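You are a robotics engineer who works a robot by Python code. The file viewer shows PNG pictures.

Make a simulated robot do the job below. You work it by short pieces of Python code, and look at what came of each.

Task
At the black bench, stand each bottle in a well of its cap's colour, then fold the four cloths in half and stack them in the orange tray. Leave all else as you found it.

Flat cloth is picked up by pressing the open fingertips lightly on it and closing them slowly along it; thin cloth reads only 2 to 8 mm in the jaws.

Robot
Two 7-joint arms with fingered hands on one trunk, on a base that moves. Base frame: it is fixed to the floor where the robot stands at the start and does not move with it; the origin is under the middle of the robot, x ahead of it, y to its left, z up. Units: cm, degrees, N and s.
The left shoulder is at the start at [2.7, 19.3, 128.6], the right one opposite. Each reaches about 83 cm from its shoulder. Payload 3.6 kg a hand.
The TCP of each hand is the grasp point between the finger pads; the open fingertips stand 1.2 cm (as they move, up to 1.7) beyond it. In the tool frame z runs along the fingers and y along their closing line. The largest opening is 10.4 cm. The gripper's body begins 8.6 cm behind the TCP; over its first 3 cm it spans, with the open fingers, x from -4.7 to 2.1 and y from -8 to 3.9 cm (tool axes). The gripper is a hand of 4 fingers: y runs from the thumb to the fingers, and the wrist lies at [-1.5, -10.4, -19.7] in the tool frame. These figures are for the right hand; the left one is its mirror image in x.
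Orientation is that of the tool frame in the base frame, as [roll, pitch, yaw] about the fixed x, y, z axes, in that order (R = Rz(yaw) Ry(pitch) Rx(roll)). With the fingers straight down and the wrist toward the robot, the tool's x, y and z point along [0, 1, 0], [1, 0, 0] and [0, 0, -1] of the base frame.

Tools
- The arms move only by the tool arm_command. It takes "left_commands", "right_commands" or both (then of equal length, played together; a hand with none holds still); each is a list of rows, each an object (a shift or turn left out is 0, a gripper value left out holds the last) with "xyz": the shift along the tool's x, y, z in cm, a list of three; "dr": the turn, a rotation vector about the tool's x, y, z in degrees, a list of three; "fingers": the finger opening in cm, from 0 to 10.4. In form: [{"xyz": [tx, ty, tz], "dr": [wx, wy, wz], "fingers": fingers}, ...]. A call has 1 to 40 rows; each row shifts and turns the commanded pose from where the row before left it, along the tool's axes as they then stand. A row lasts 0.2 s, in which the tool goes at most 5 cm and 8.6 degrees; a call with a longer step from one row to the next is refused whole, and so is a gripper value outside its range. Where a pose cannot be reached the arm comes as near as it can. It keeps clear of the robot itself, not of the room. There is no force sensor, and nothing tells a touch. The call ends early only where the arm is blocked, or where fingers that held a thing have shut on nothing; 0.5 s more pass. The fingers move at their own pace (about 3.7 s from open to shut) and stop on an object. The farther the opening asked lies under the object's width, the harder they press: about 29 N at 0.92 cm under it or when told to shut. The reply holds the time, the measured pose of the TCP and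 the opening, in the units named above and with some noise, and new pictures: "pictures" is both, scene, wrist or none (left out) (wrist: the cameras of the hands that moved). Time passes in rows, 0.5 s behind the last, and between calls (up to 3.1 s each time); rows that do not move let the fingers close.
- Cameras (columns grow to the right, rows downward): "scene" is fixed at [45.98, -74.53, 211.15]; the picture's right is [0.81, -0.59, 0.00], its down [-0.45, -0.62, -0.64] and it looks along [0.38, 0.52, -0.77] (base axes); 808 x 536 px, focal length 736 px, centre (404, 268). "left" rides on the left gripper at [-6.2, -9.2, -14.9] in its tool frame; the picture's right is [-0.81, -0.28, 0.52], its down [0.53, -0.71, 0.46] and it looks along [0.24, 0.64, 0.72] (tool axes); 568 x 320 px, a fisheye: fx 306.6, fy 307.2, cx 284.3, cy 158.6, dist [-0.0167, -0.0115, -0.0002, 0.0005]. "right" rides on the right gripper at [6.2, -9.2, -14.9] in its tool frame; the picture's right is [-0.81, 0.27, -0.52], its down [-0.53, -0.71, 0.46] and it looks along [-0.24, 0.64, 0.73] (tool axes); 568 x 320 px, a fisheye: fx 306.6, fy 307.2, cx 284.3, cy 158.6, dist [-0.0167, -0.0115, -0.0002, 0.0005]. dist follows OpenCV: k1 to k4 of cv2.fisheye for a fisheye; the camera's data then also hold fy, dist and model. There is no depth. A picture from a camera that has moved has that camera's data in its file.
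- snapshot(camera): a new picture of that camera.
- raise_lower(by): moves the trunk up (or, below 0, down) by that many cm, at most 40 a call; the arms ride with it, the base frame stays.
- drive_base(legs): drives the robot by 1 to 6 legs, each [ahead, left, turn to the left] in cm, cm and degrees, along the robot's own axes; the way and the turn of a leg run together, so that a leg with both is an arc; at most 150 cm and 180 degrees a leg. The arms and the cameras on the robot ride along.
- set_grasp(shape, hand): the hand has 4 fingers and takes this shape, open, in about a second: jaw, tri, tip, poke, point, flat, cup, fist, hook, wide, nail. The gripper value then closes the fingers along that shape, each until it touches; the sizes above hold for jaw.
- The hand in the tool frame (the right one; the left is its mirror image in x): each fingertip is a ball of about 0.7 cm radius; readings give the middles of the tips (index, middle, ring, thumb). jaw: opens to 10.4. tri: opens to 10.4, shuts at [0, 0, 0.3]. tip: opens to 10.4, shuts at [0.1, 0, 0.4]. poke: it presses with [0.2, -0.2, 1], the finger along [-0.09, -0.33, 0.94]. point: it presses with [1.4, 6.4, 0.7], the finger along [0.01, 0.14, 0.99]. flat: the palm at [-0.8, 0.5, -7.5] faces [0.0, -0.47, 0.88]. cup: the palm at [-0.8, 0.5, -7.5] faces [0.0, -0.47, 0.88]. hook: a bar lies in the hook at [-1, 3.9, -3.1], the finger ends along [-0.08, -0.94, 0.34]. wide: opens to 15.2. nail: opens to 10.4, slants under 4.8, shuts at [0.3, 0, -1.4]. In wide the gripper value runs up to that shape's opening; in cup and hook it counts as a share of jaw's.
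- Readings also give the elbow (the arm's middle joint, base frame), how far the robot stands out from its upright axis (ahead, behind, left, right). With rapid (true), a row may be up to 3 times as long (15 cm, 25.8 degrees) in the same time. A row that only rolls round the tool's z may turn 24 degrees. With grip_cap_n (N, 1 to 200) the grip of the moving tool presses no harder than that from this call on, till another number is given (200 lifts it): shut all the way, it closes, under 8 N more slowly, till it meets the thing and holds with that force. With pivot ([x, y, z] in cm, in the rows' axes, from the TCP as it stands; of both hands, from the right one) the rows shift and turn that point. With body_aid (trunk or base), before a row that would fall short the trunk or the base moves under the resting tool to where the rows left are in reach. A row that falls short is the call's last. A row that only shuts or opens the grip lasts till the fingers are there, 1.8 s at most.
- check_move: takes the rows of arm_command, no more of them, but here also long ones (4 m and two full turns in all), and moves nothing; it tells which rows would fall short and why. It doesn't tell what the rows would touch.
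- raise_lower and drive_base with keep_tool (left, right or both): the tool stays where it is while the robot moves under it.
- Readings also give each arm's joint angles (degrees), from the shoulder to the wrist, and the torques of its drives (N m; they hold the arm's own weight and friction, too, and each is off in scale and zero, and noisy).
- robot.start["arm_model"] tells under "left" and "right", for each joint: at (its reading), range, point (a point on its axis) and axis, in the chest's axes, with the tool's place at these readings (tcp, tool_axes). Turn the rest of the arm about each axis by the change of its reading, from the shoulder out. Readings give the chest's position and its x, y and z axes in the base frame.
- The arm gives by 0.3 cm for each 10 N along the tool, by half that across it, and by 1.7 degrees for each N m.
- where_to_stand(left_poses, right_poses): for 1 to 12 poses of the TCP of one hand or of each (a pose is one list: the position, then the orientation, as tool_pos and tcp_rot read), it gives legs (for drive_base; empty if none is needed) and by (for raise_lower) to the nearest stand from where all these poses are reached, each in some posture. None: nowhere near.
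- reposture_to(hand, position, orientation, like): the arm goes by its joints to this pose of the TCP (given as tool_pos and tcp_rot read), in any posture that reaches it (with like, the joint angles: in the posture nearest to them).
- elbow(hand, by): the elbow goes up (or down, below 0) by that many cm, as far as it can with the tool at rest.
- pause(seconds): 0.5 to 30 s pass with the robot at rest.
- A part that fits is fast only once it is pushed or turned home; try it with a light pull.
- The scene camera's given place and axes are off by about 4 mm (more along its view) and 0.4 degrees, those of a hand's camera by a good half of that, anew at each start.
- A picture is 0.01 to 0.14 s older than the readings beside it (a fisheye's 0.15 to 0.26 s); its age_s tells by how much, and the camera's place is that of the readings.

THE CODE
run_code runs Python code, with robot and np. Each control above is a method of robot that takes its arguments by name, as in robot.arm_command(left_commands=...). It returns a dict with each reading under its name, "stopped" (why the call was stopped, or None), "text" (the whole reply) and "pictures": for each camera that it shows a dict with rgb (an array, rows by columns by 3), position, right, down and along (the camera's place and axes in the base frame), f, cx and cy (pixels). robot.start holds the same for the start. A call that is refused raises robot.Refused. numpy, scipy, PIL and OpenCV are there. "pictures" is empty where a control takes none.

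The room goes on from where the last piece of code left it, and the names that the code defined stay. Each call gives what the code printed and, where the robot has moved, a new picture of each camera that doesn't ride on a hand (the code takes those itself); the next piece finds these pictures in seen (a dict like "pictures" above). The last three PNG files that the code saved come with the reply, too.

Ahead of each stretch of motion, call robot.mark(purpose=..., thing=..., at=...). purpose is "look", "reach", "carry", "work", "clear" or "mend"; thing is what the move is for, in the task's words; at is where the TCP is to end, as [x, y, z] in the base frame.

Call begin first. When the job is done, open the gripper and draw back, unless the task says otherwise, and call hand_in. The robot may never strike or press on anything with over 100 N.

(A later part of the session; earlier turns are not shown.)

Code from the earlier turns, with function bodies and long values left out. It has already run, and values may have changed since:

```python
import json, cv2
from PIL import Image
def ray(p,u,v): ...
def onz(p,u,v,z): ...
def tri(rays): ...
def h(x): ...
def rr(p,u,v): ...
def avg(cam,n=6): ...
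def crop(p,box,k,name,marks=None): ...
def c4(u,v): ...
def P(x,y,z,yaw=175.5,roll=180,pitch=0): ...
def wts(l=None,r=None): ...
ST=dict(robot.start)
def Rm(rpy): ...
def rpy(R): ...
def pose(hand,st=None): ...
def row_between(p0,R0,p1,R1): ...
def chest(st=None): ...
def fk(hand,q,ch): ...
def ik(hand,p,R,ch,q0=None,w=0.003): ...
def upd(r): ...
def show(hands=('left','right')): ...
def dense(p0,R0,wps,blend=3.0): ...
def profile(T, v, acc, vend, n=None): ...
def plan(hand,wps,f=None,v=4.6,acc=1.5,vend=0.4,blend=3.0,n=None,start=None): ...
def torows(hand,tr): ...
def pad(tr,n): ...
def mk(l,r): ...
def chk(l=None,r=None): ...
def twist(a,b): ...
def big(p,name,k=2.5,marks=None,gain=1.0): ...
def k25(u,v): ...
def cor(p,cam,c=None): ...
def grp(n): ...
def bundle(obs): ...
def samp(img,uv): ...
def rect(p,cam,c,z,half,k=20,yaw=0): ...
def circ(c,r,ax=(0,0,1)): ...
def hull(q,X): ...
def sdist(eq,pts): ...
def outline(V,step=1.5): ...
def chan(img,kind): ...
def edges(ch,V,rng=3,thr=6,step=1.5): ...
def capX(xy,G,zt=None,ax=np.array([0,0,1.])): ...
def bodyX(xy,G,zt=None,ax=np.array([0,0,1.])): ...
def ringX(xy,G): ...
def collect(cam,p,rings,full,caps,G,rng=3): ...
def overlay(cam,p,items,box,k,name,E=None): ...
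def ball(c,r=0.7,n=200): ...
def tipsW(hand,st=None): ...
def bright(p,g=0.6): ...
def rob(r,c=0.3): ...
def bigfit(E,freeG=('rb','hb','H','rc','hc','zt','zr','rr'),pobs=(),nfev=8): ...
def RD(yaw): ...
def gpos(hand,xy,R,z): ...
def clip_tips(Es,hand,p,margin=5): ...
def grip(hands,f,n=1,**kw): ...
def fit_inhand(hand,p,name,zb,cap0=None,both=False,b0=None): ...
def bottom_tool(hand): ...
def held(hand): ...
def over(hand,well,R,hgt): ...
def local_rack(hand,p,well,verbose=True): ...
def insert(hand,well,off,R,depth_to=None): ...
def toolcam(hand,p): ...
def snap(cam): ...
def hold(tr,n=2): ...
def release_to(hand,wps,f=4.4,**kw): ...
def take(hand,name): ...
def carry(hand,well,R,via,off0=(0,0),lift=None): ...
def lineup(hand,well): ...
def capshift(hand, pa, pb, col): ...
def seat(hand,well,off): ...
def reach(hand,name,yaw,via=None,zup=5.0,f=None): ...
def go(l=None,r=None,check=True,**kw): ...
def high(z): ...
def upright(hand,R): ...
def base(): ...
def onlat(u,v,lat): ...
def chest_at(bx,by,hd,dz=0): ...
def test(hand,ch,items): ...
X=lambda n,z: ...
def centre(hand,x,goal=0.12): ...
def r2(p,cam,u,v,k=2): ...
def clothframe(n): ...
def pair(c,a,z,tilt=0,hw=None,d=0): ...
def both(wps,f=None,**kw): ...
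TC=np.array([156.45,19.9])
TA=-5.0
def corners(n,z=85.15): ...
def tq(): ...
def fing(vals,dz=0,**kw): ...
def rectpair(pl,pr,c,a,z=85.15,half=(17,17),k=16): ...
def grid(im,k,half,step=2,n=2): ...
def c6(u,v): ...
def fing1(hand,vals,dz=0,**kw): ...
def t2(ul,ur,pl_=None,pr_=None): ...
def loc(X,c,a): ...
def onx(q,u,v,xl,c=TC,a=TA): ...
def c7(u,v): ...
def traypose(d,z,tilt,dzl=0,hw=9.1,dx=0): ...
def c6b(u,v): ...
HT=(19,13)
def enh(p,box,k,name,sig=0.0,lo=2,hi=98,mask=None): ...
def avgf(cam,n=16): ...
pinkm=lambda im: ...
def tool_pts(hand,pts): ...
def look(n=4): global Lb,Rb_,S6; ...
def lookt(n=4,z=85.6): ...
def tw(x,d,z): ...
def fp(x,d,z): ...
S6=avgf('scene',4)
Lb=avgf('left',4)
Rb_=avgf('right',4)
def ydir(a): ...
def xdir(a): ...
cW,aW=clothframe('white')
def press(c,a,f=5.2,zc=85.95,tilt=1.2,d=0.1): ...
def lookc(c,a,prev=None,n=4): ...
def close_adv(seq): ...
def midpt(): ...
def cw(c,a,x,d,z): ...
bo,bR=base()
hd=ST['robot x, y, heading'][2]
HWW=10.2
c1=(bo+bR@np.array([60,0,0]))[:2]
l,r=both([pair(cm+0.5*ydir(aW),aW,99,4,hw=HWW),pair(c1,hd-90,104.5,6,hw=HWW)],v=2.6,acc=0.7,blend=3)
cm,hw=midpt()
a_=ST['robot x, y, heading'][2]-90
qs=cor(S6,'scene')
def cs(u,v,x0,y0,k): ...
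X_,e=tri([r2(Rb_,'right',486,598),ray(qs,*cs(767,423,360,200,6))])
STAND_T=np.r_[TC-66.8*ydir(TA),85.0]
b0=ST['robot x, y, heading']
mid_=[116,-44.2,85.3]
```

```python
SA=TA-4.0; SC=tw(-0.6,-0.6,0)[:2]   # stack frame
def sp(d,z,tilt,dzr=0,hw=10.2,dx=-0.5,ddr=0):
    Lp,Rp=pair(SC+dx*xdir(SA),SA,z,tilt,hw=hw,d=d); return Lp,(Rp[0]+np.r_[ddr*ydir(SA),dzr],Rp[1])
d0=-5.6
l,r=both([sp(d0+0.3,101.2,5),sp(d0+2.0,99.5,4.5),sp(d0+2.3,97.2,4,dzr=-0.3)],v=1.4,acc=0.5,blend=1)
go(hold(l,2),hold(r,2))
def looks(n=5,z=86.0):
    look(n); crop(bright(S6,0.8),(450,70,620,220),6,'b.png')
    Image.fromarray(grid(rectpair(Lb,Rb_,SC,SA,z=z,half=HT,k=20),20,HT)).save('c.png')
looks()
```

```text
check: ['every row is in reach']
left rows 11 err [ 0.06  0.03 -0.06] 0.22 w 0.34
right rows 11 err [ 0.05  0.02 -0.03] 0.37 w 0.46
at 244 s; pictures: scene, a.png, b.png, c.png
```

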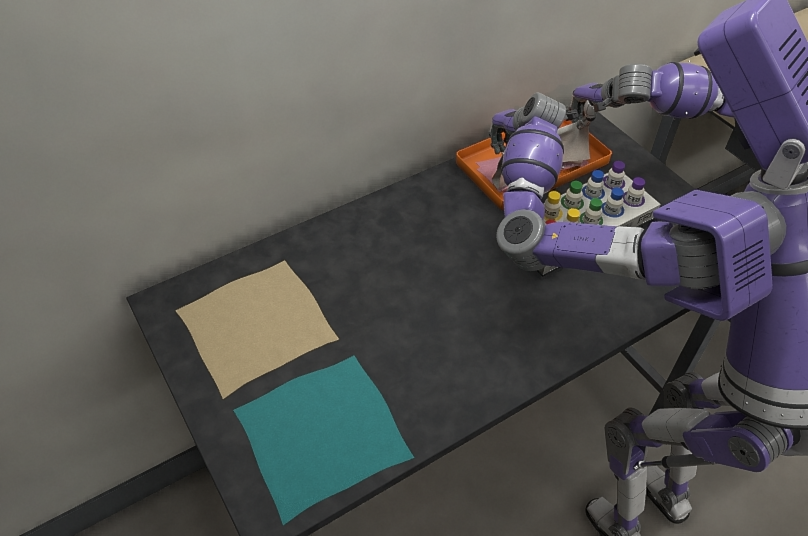

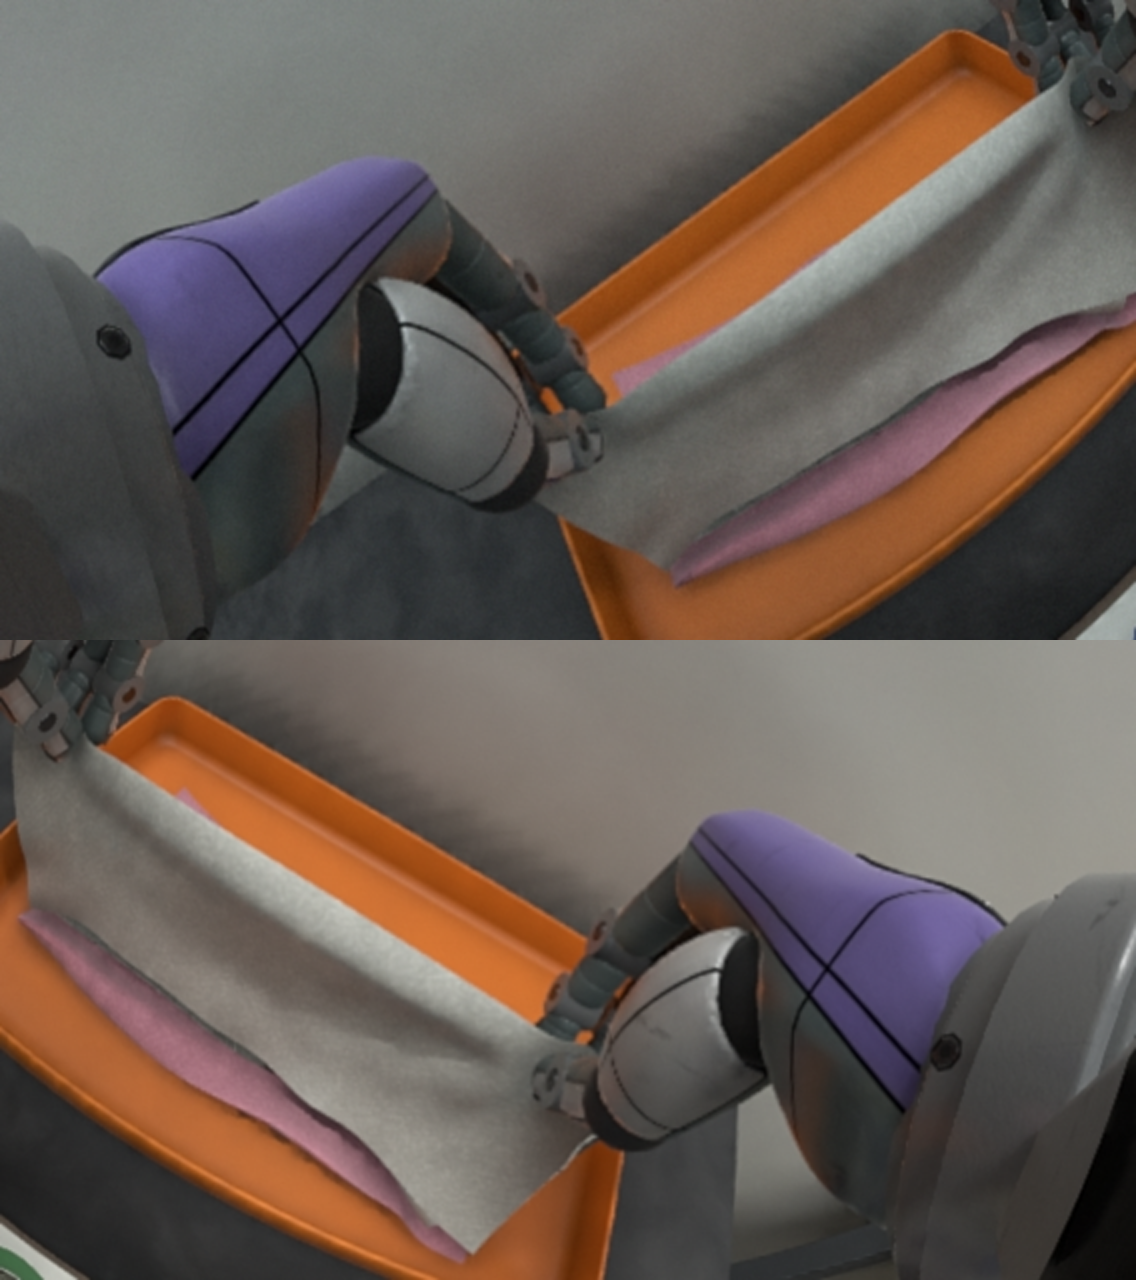

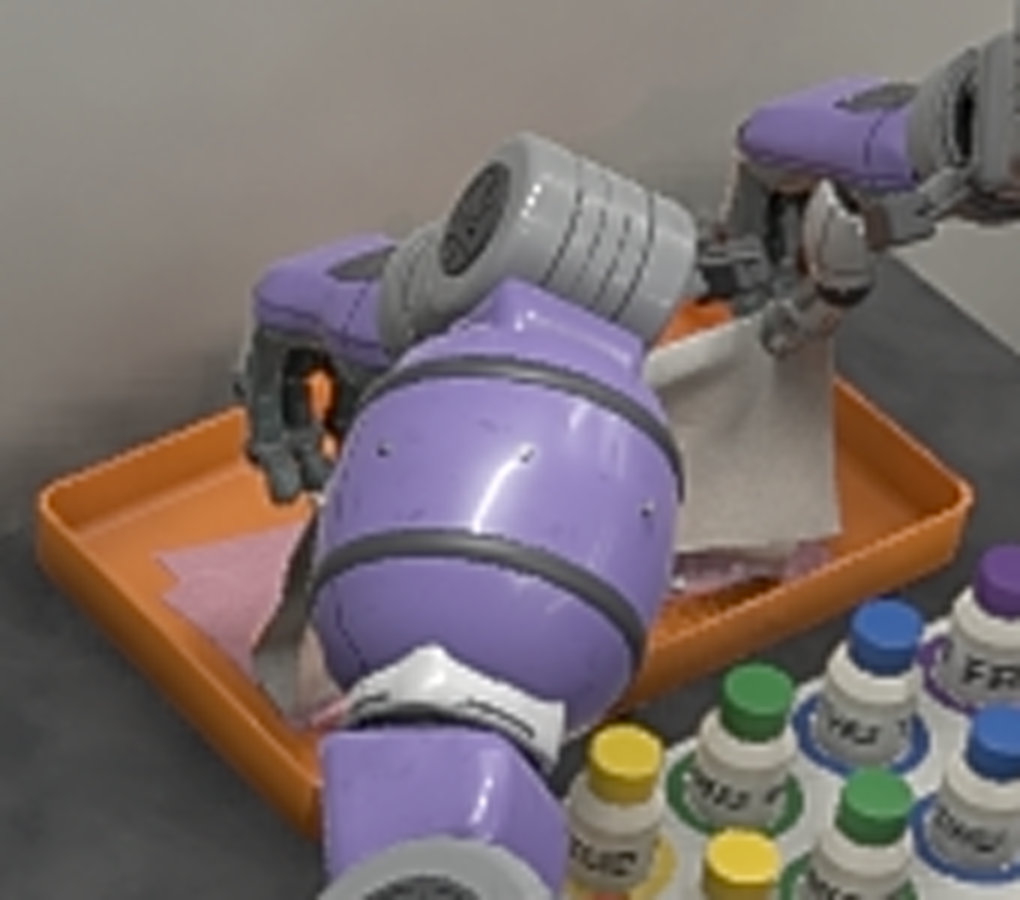

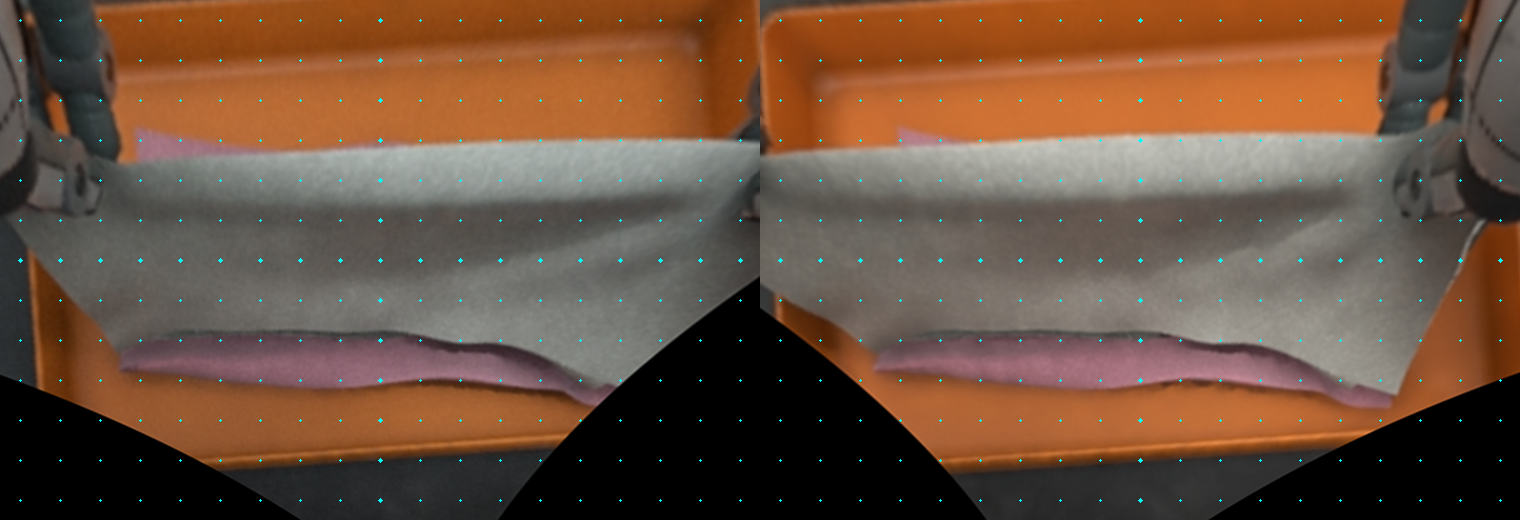

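```python
e0=-4.6
wp=[sp(e0+o,86.2+z,t,dzr=-0.3*(z/10)) for o,z,t in[(3.3,9,3),(5.4,7,2),(7.4,5,1),(9.0,3,0),(9.9,1.7,0)]]
l,r=both(wp,v=1.5,acc=0.6,blend=1)
go(hold(l,2),hold(r,2)); looks()
```

```text
check: ['every row is in reach']
left rows 13 err [0.06 0.01 0.04] 0.55 w 0.34
right rows 13 err [ 0.05 -0.06 -0.07] 0.3 w 0.46
at 246 s; pictures: scene, a.png, b.png, c.png
```

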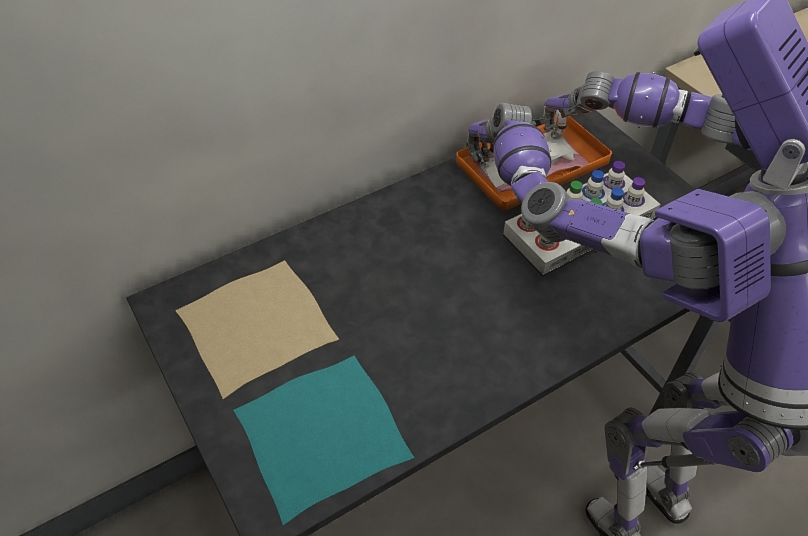

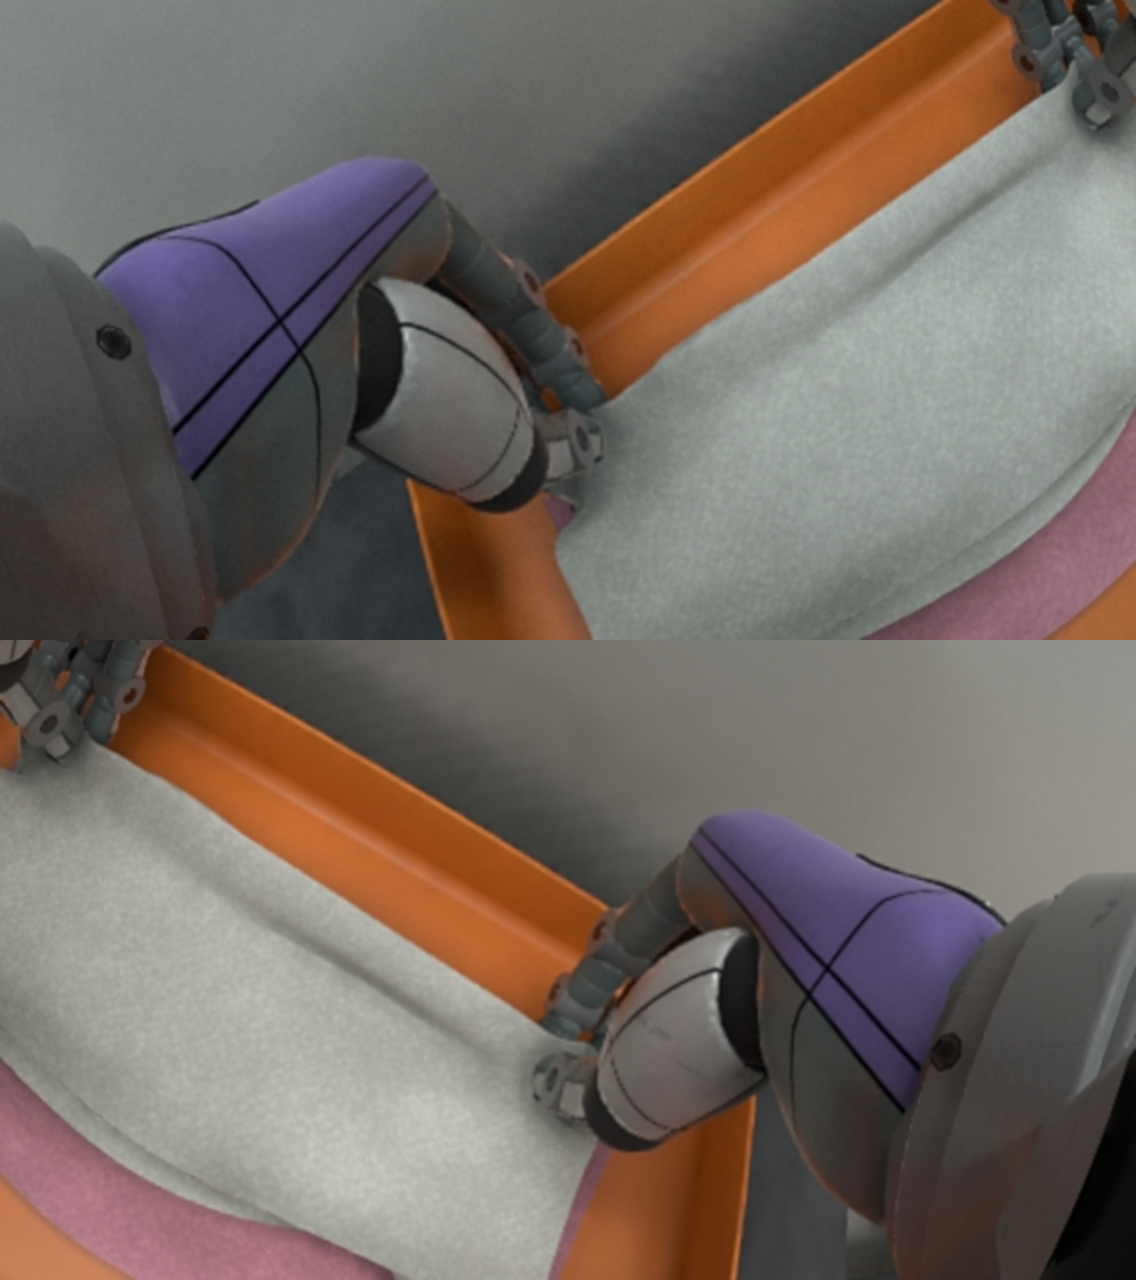

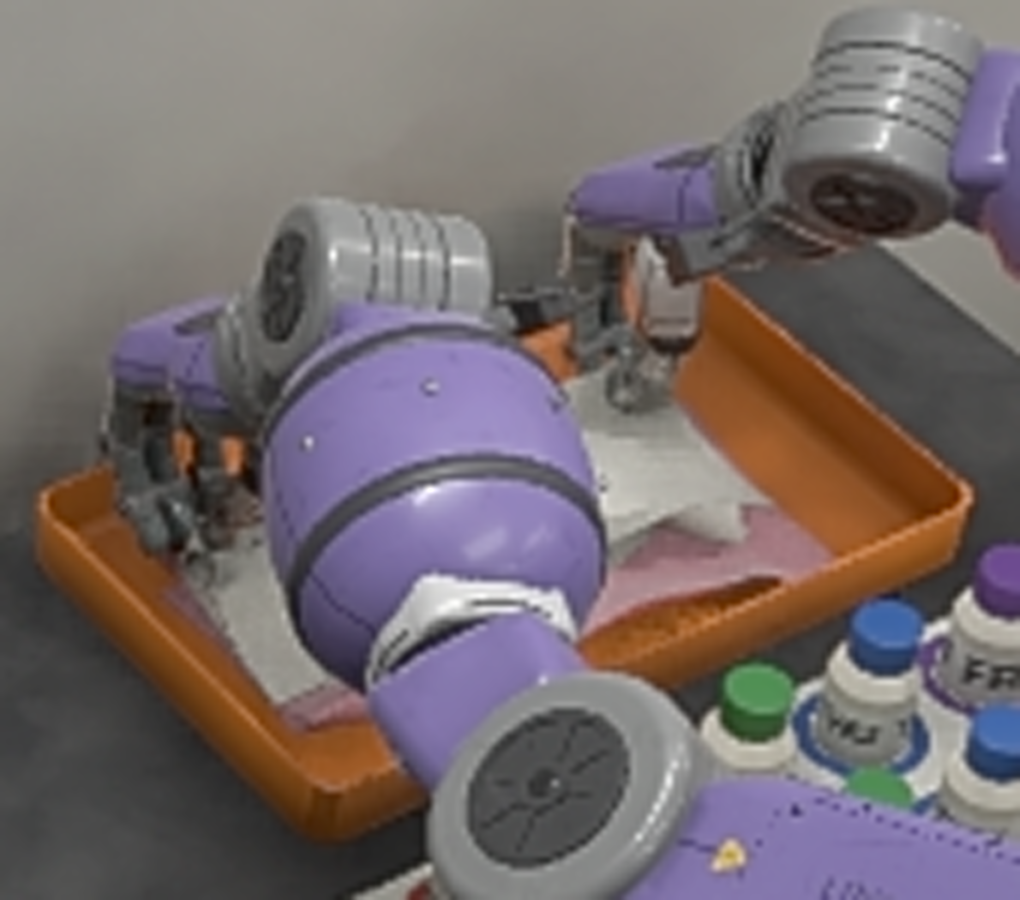

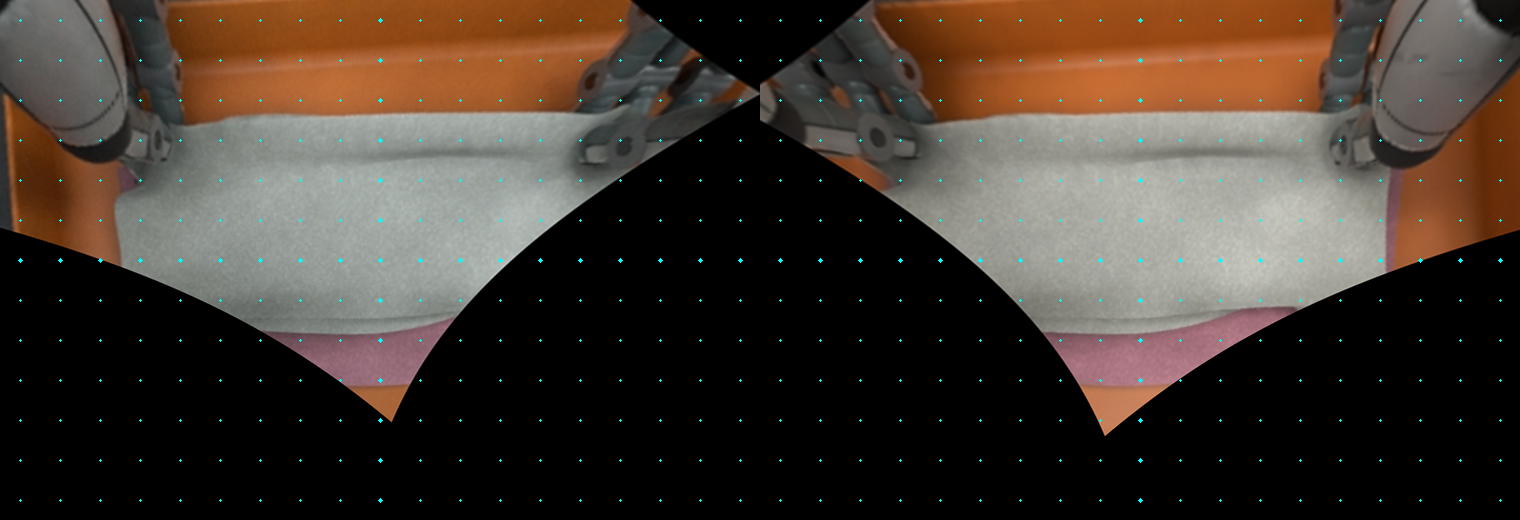

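```python
S7=avgf('scene',24)
crop(S7,(545,130,595,175),22,'a.png')
Rb_=avgf('right',10); crop(bright(Rb_,0.9),(80,230,330,320),5,'b.png')
qs=cor(S7,'scene')
for uv in [(775,503),(742,535),(690,505),(650,535),(283,706)]: print(uv,[loc(onz(qs,*c6b(*uv),z),SC,SA) for z in(86,87)])
```

```text
(775, 503) [array([12.32, -2.87, 86.  ]), array([11.47, -3.73, 87.  ])]
(742, 535) [array([ 9.87, -3.89, 86.  ]), array([ 9.04, -4.74, 87.  ])]
(690, 505) [array([ 9.04, -1.31, 86.  ]), array([ 8.22, -2.18, 87.  ])]
(650, 535) [array([ 6.42, -2.1 , 86.  ]), array([ 5.62, -2.96, 87.  ])]
(283, 706) [array([-12.87,  -3.78,  86.  ]), array([-13.51,  -4.63,  87.  ])]
at 246 s; pictures: a.png, b.png
```

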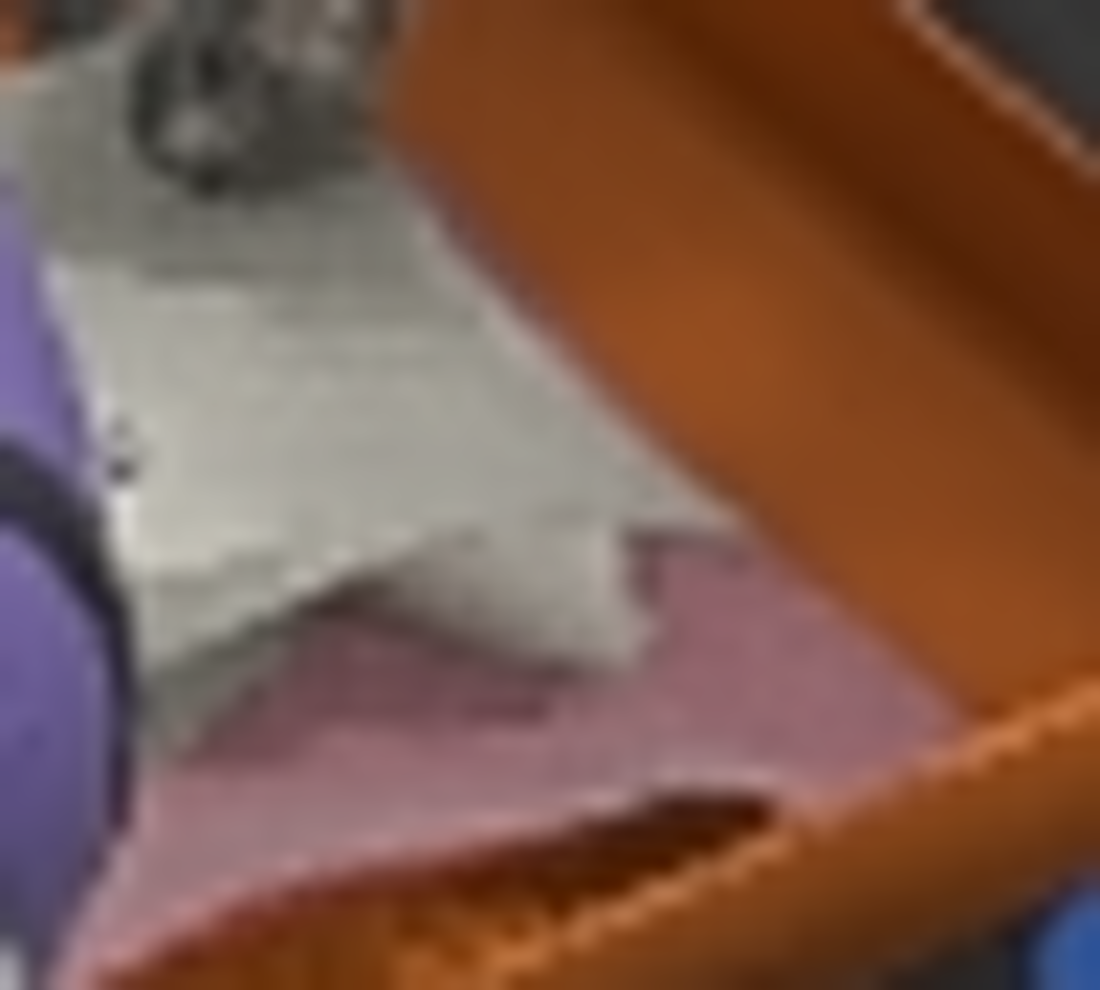

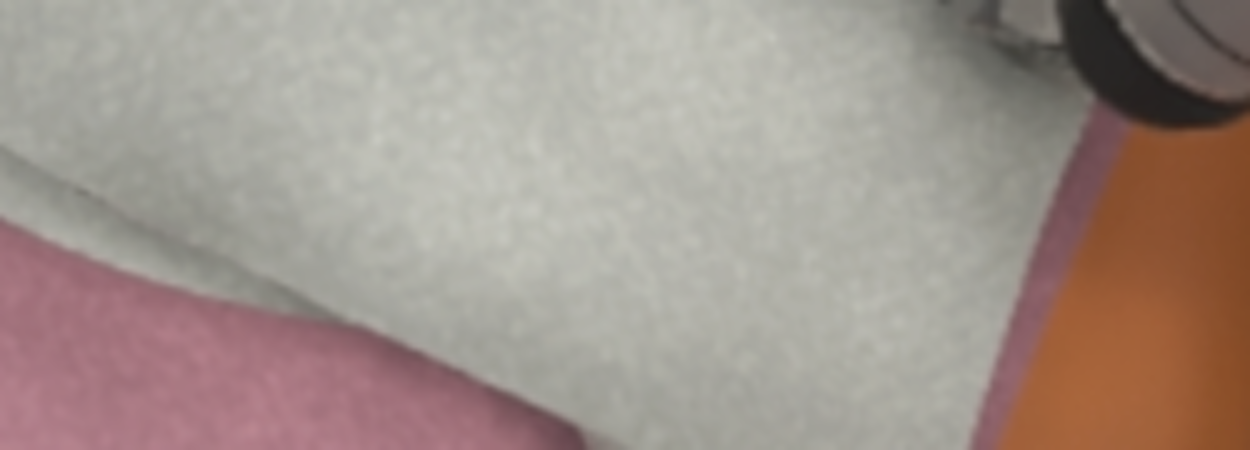

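```python
def release(first_d=0.0,f1=2.2,fopen=3.4):
    pl,Rl=pose('left'); pr,Rr=pose('right'); bo,bR=base(); hd=ST['robot x, y, heading'][2]
    Lp,Rp=pair((bo+bR@np.array([60,0,0]))[:2],hd-90,100.5)
    up=np.r_[first_d*ydir(SA),4.5]
    l,r=both([((pl+up,Rl),(pr+up,Rr)),(Lp,Rp)],v=4,acc=1.0,blend=2)
    l=[[pl,Rl,f1]]+l; r=[[pr,Rr,f1]]+r; l[4][2]=r[4][2]=fopen
    go(hold(l,2),hold(r,2))
robot.mark(purpose='clear',thing='white cloth',at=[156.5,13,100.5])
release(0.3); looks(6)
```

```text
check: ['every row is in reach']
left rows 13 err [0.06 0.01 0.05] 0.54 w 3.5
right rows 13 err [0.1  0.03 0.06] 0.22 w 3.29
at 250 s; pictures: scene, a.png, b.png, c.png
```

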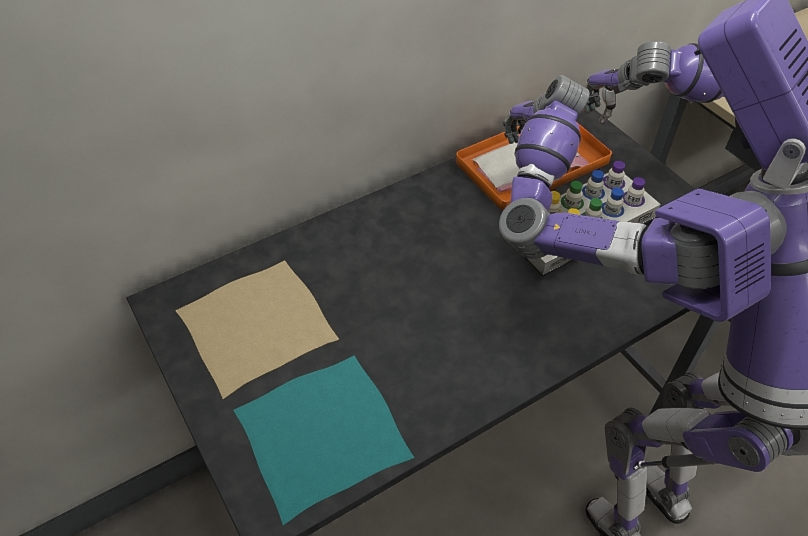

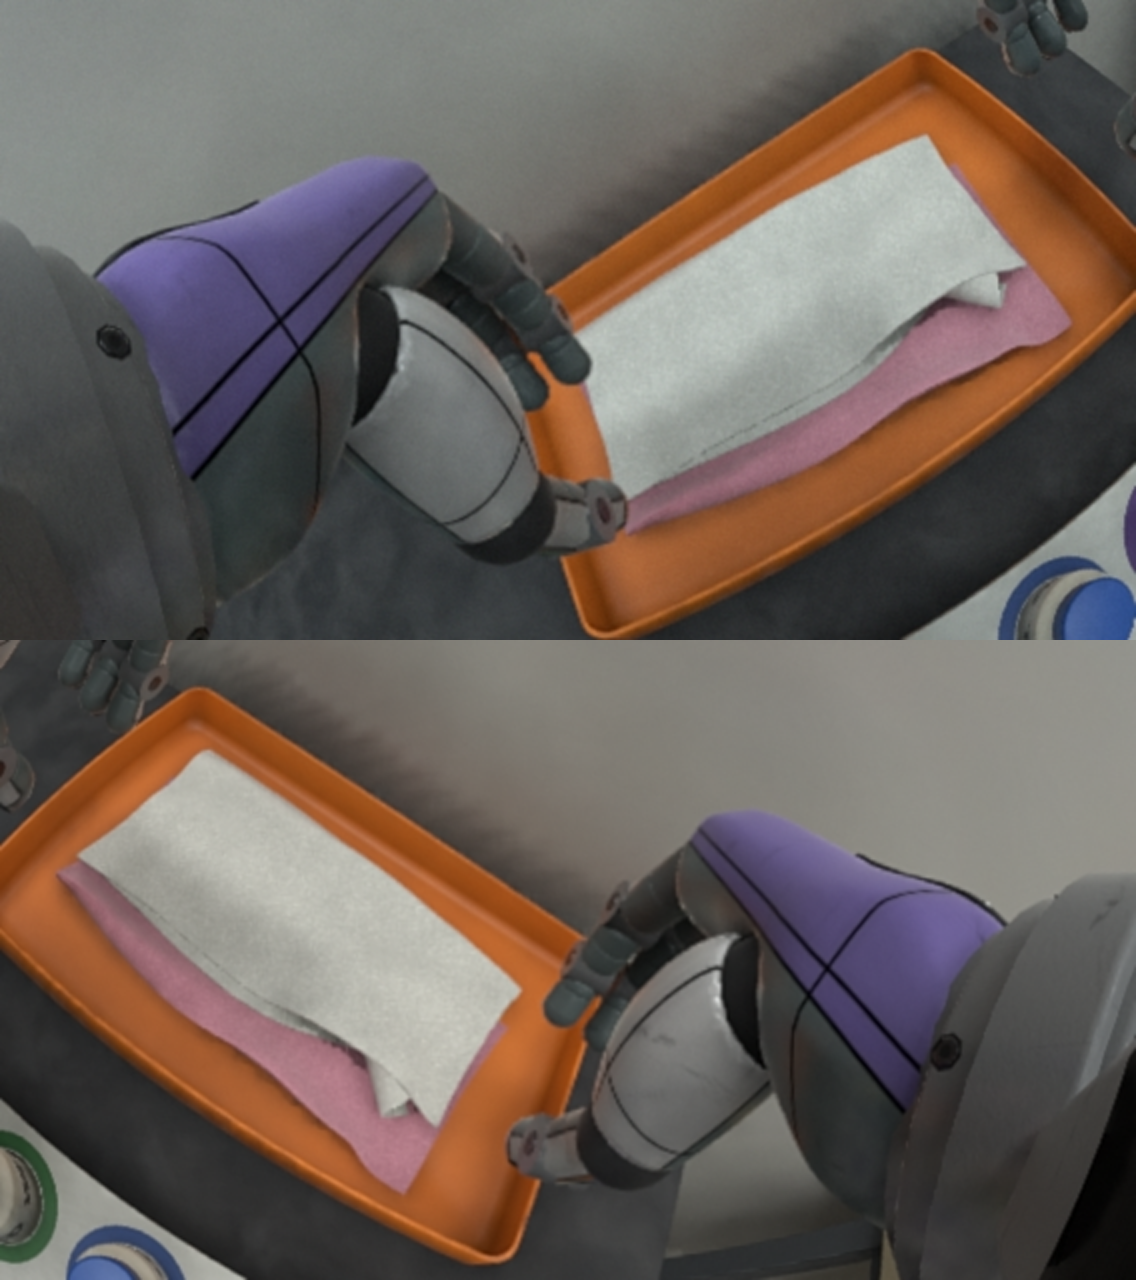

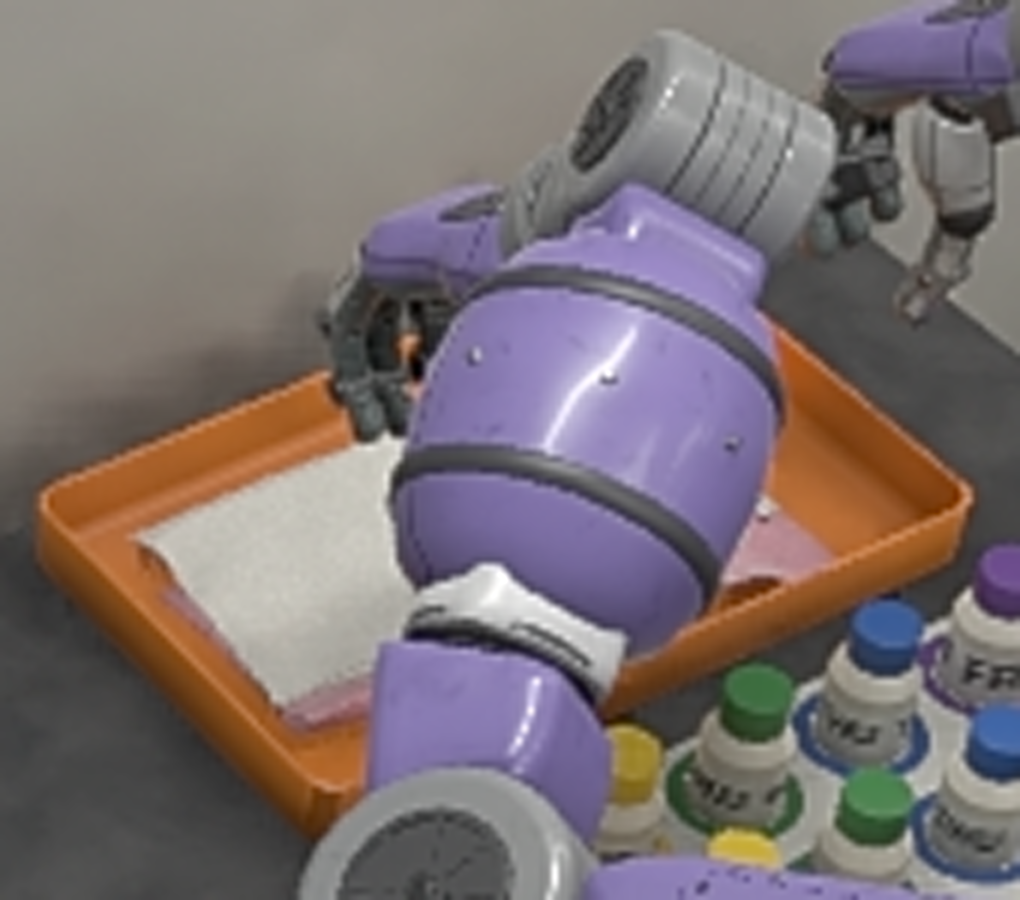

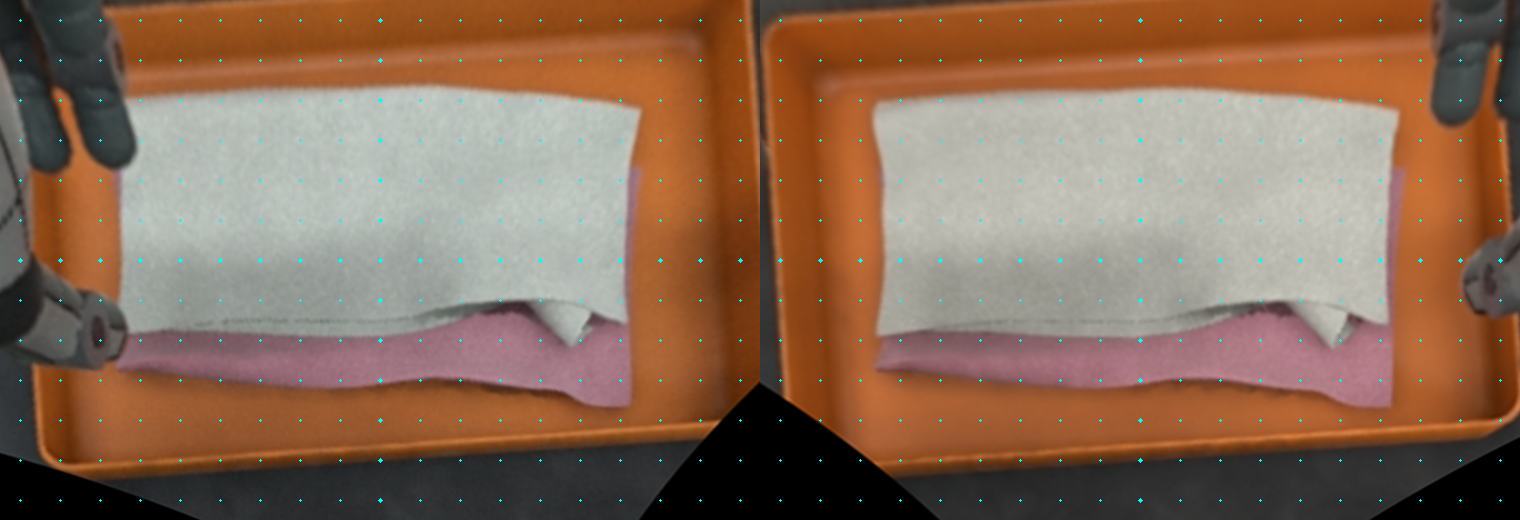

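```python
show()
looks()
```

```text
left [146.79, 14.06, 100.55] [-179.6, -0.2, 174.8] w 3.5 q [89.6, 28.5, -52.0, 97.5, 38.6, -92.9, 48.2] el [122.6, -11.2, 108.8]
right [167.16, 12.34, 100.56] [179.9, 0.0, 174.9] w 3.29 q [99.6, 34.0, -67.0, 98.1, 46.7, -85.5, 57.2] el [189.0, -16.5, 113.2]
t 249.7 base [151.77, -46.6, 85.1] chest [152.3, -42.01, 120.56] [0.0751, 0.8983, -0.4329] [-42.8, 10.8] [66.0, 26.0, 40.0, 42.0]
at 250 s; pictures: a.png, b.png, c.png
```

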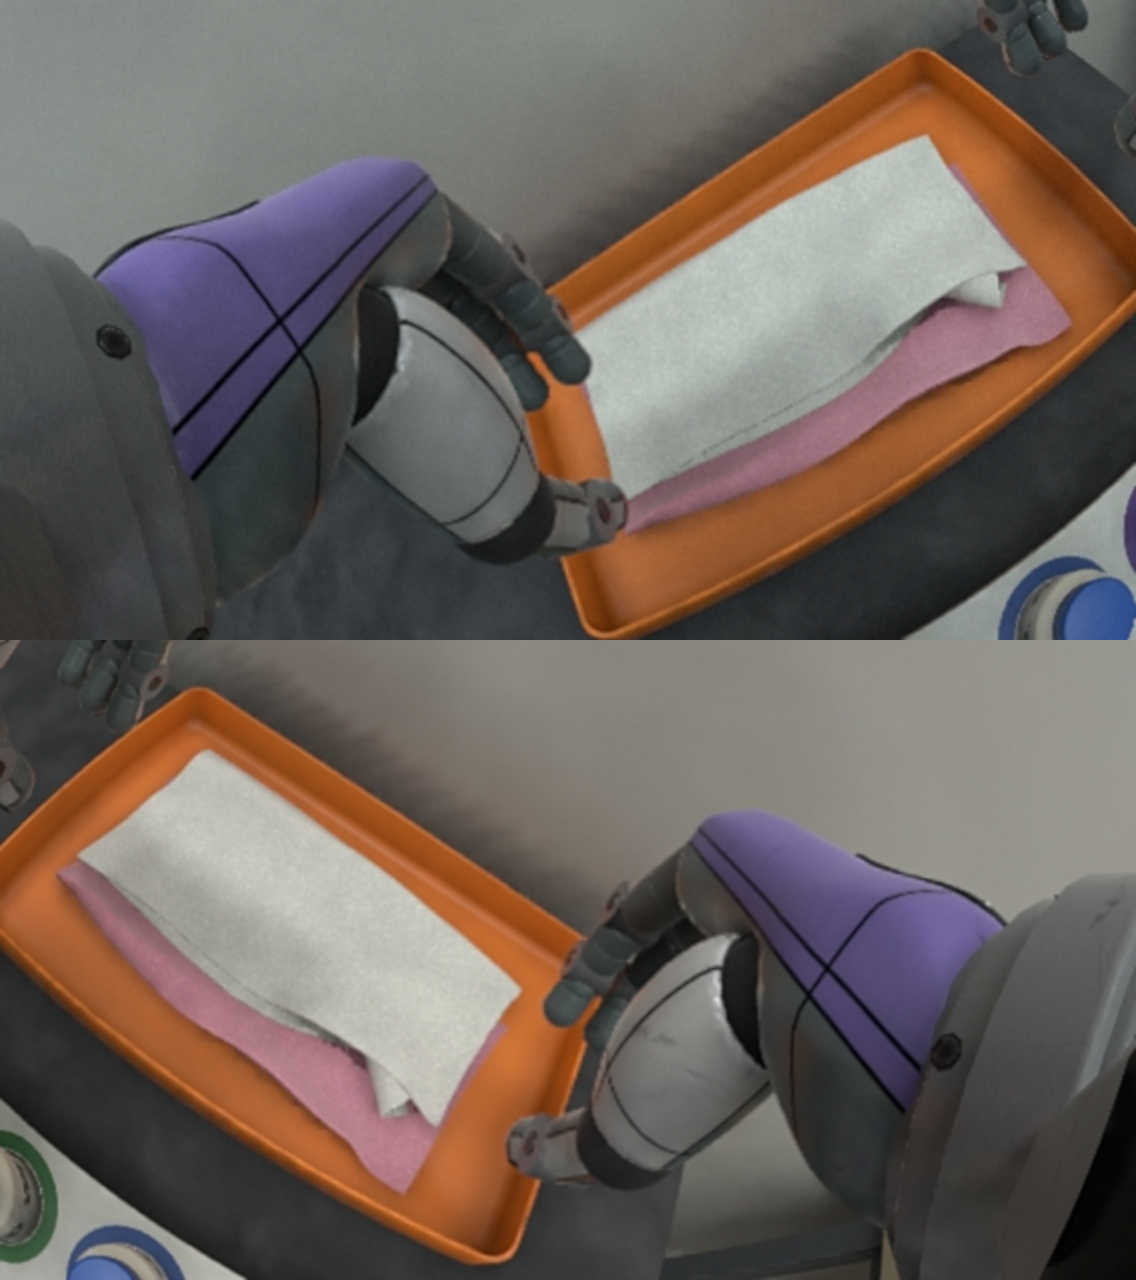

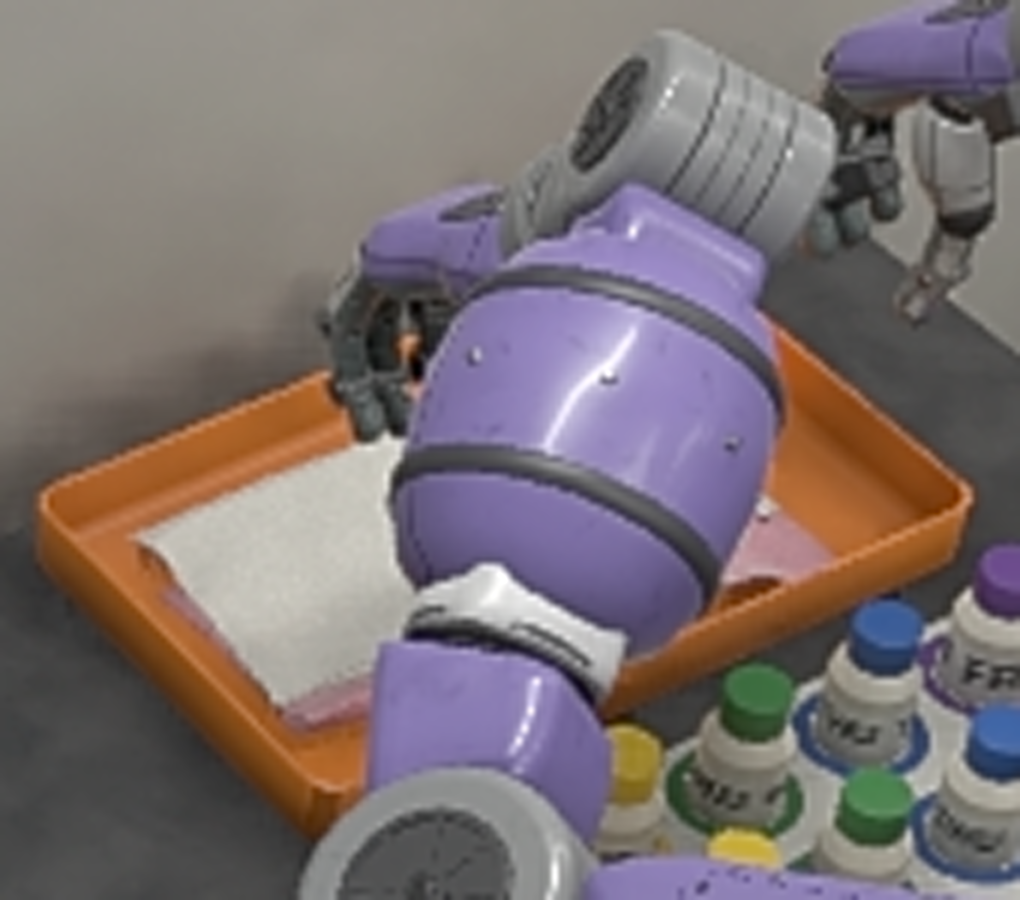

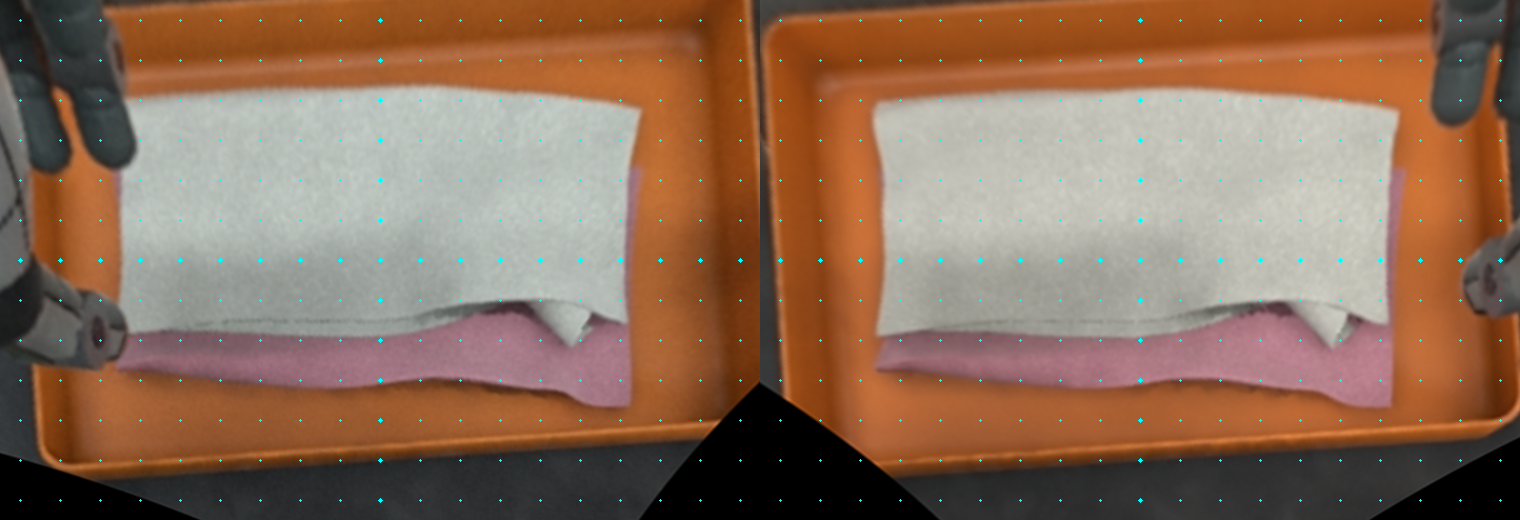

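```python
look(14)
a=cv2.resize(Lb['rgb'][105:185,425:545],None,fx=9,fy=9,interpolation=cv2.INTER_CUBIC)
b=cv2.resize(Rb_['rgb'][185:265,130:250],None,fx=9,fy=9,interpolation=cv2.INTER_CUBIC)
Image.fromarray(np.vstack([a,b])).save('b.png')
a=cv2.resize(S6['rgb'][135:185,550:610],None,fx=14,fy=14,interpolation=cv2.INTER_CUBIC)
Image.fromarray(a).save('c.png')
```

```text
at 250 s; pictures: a.png, b.png, c.png
```

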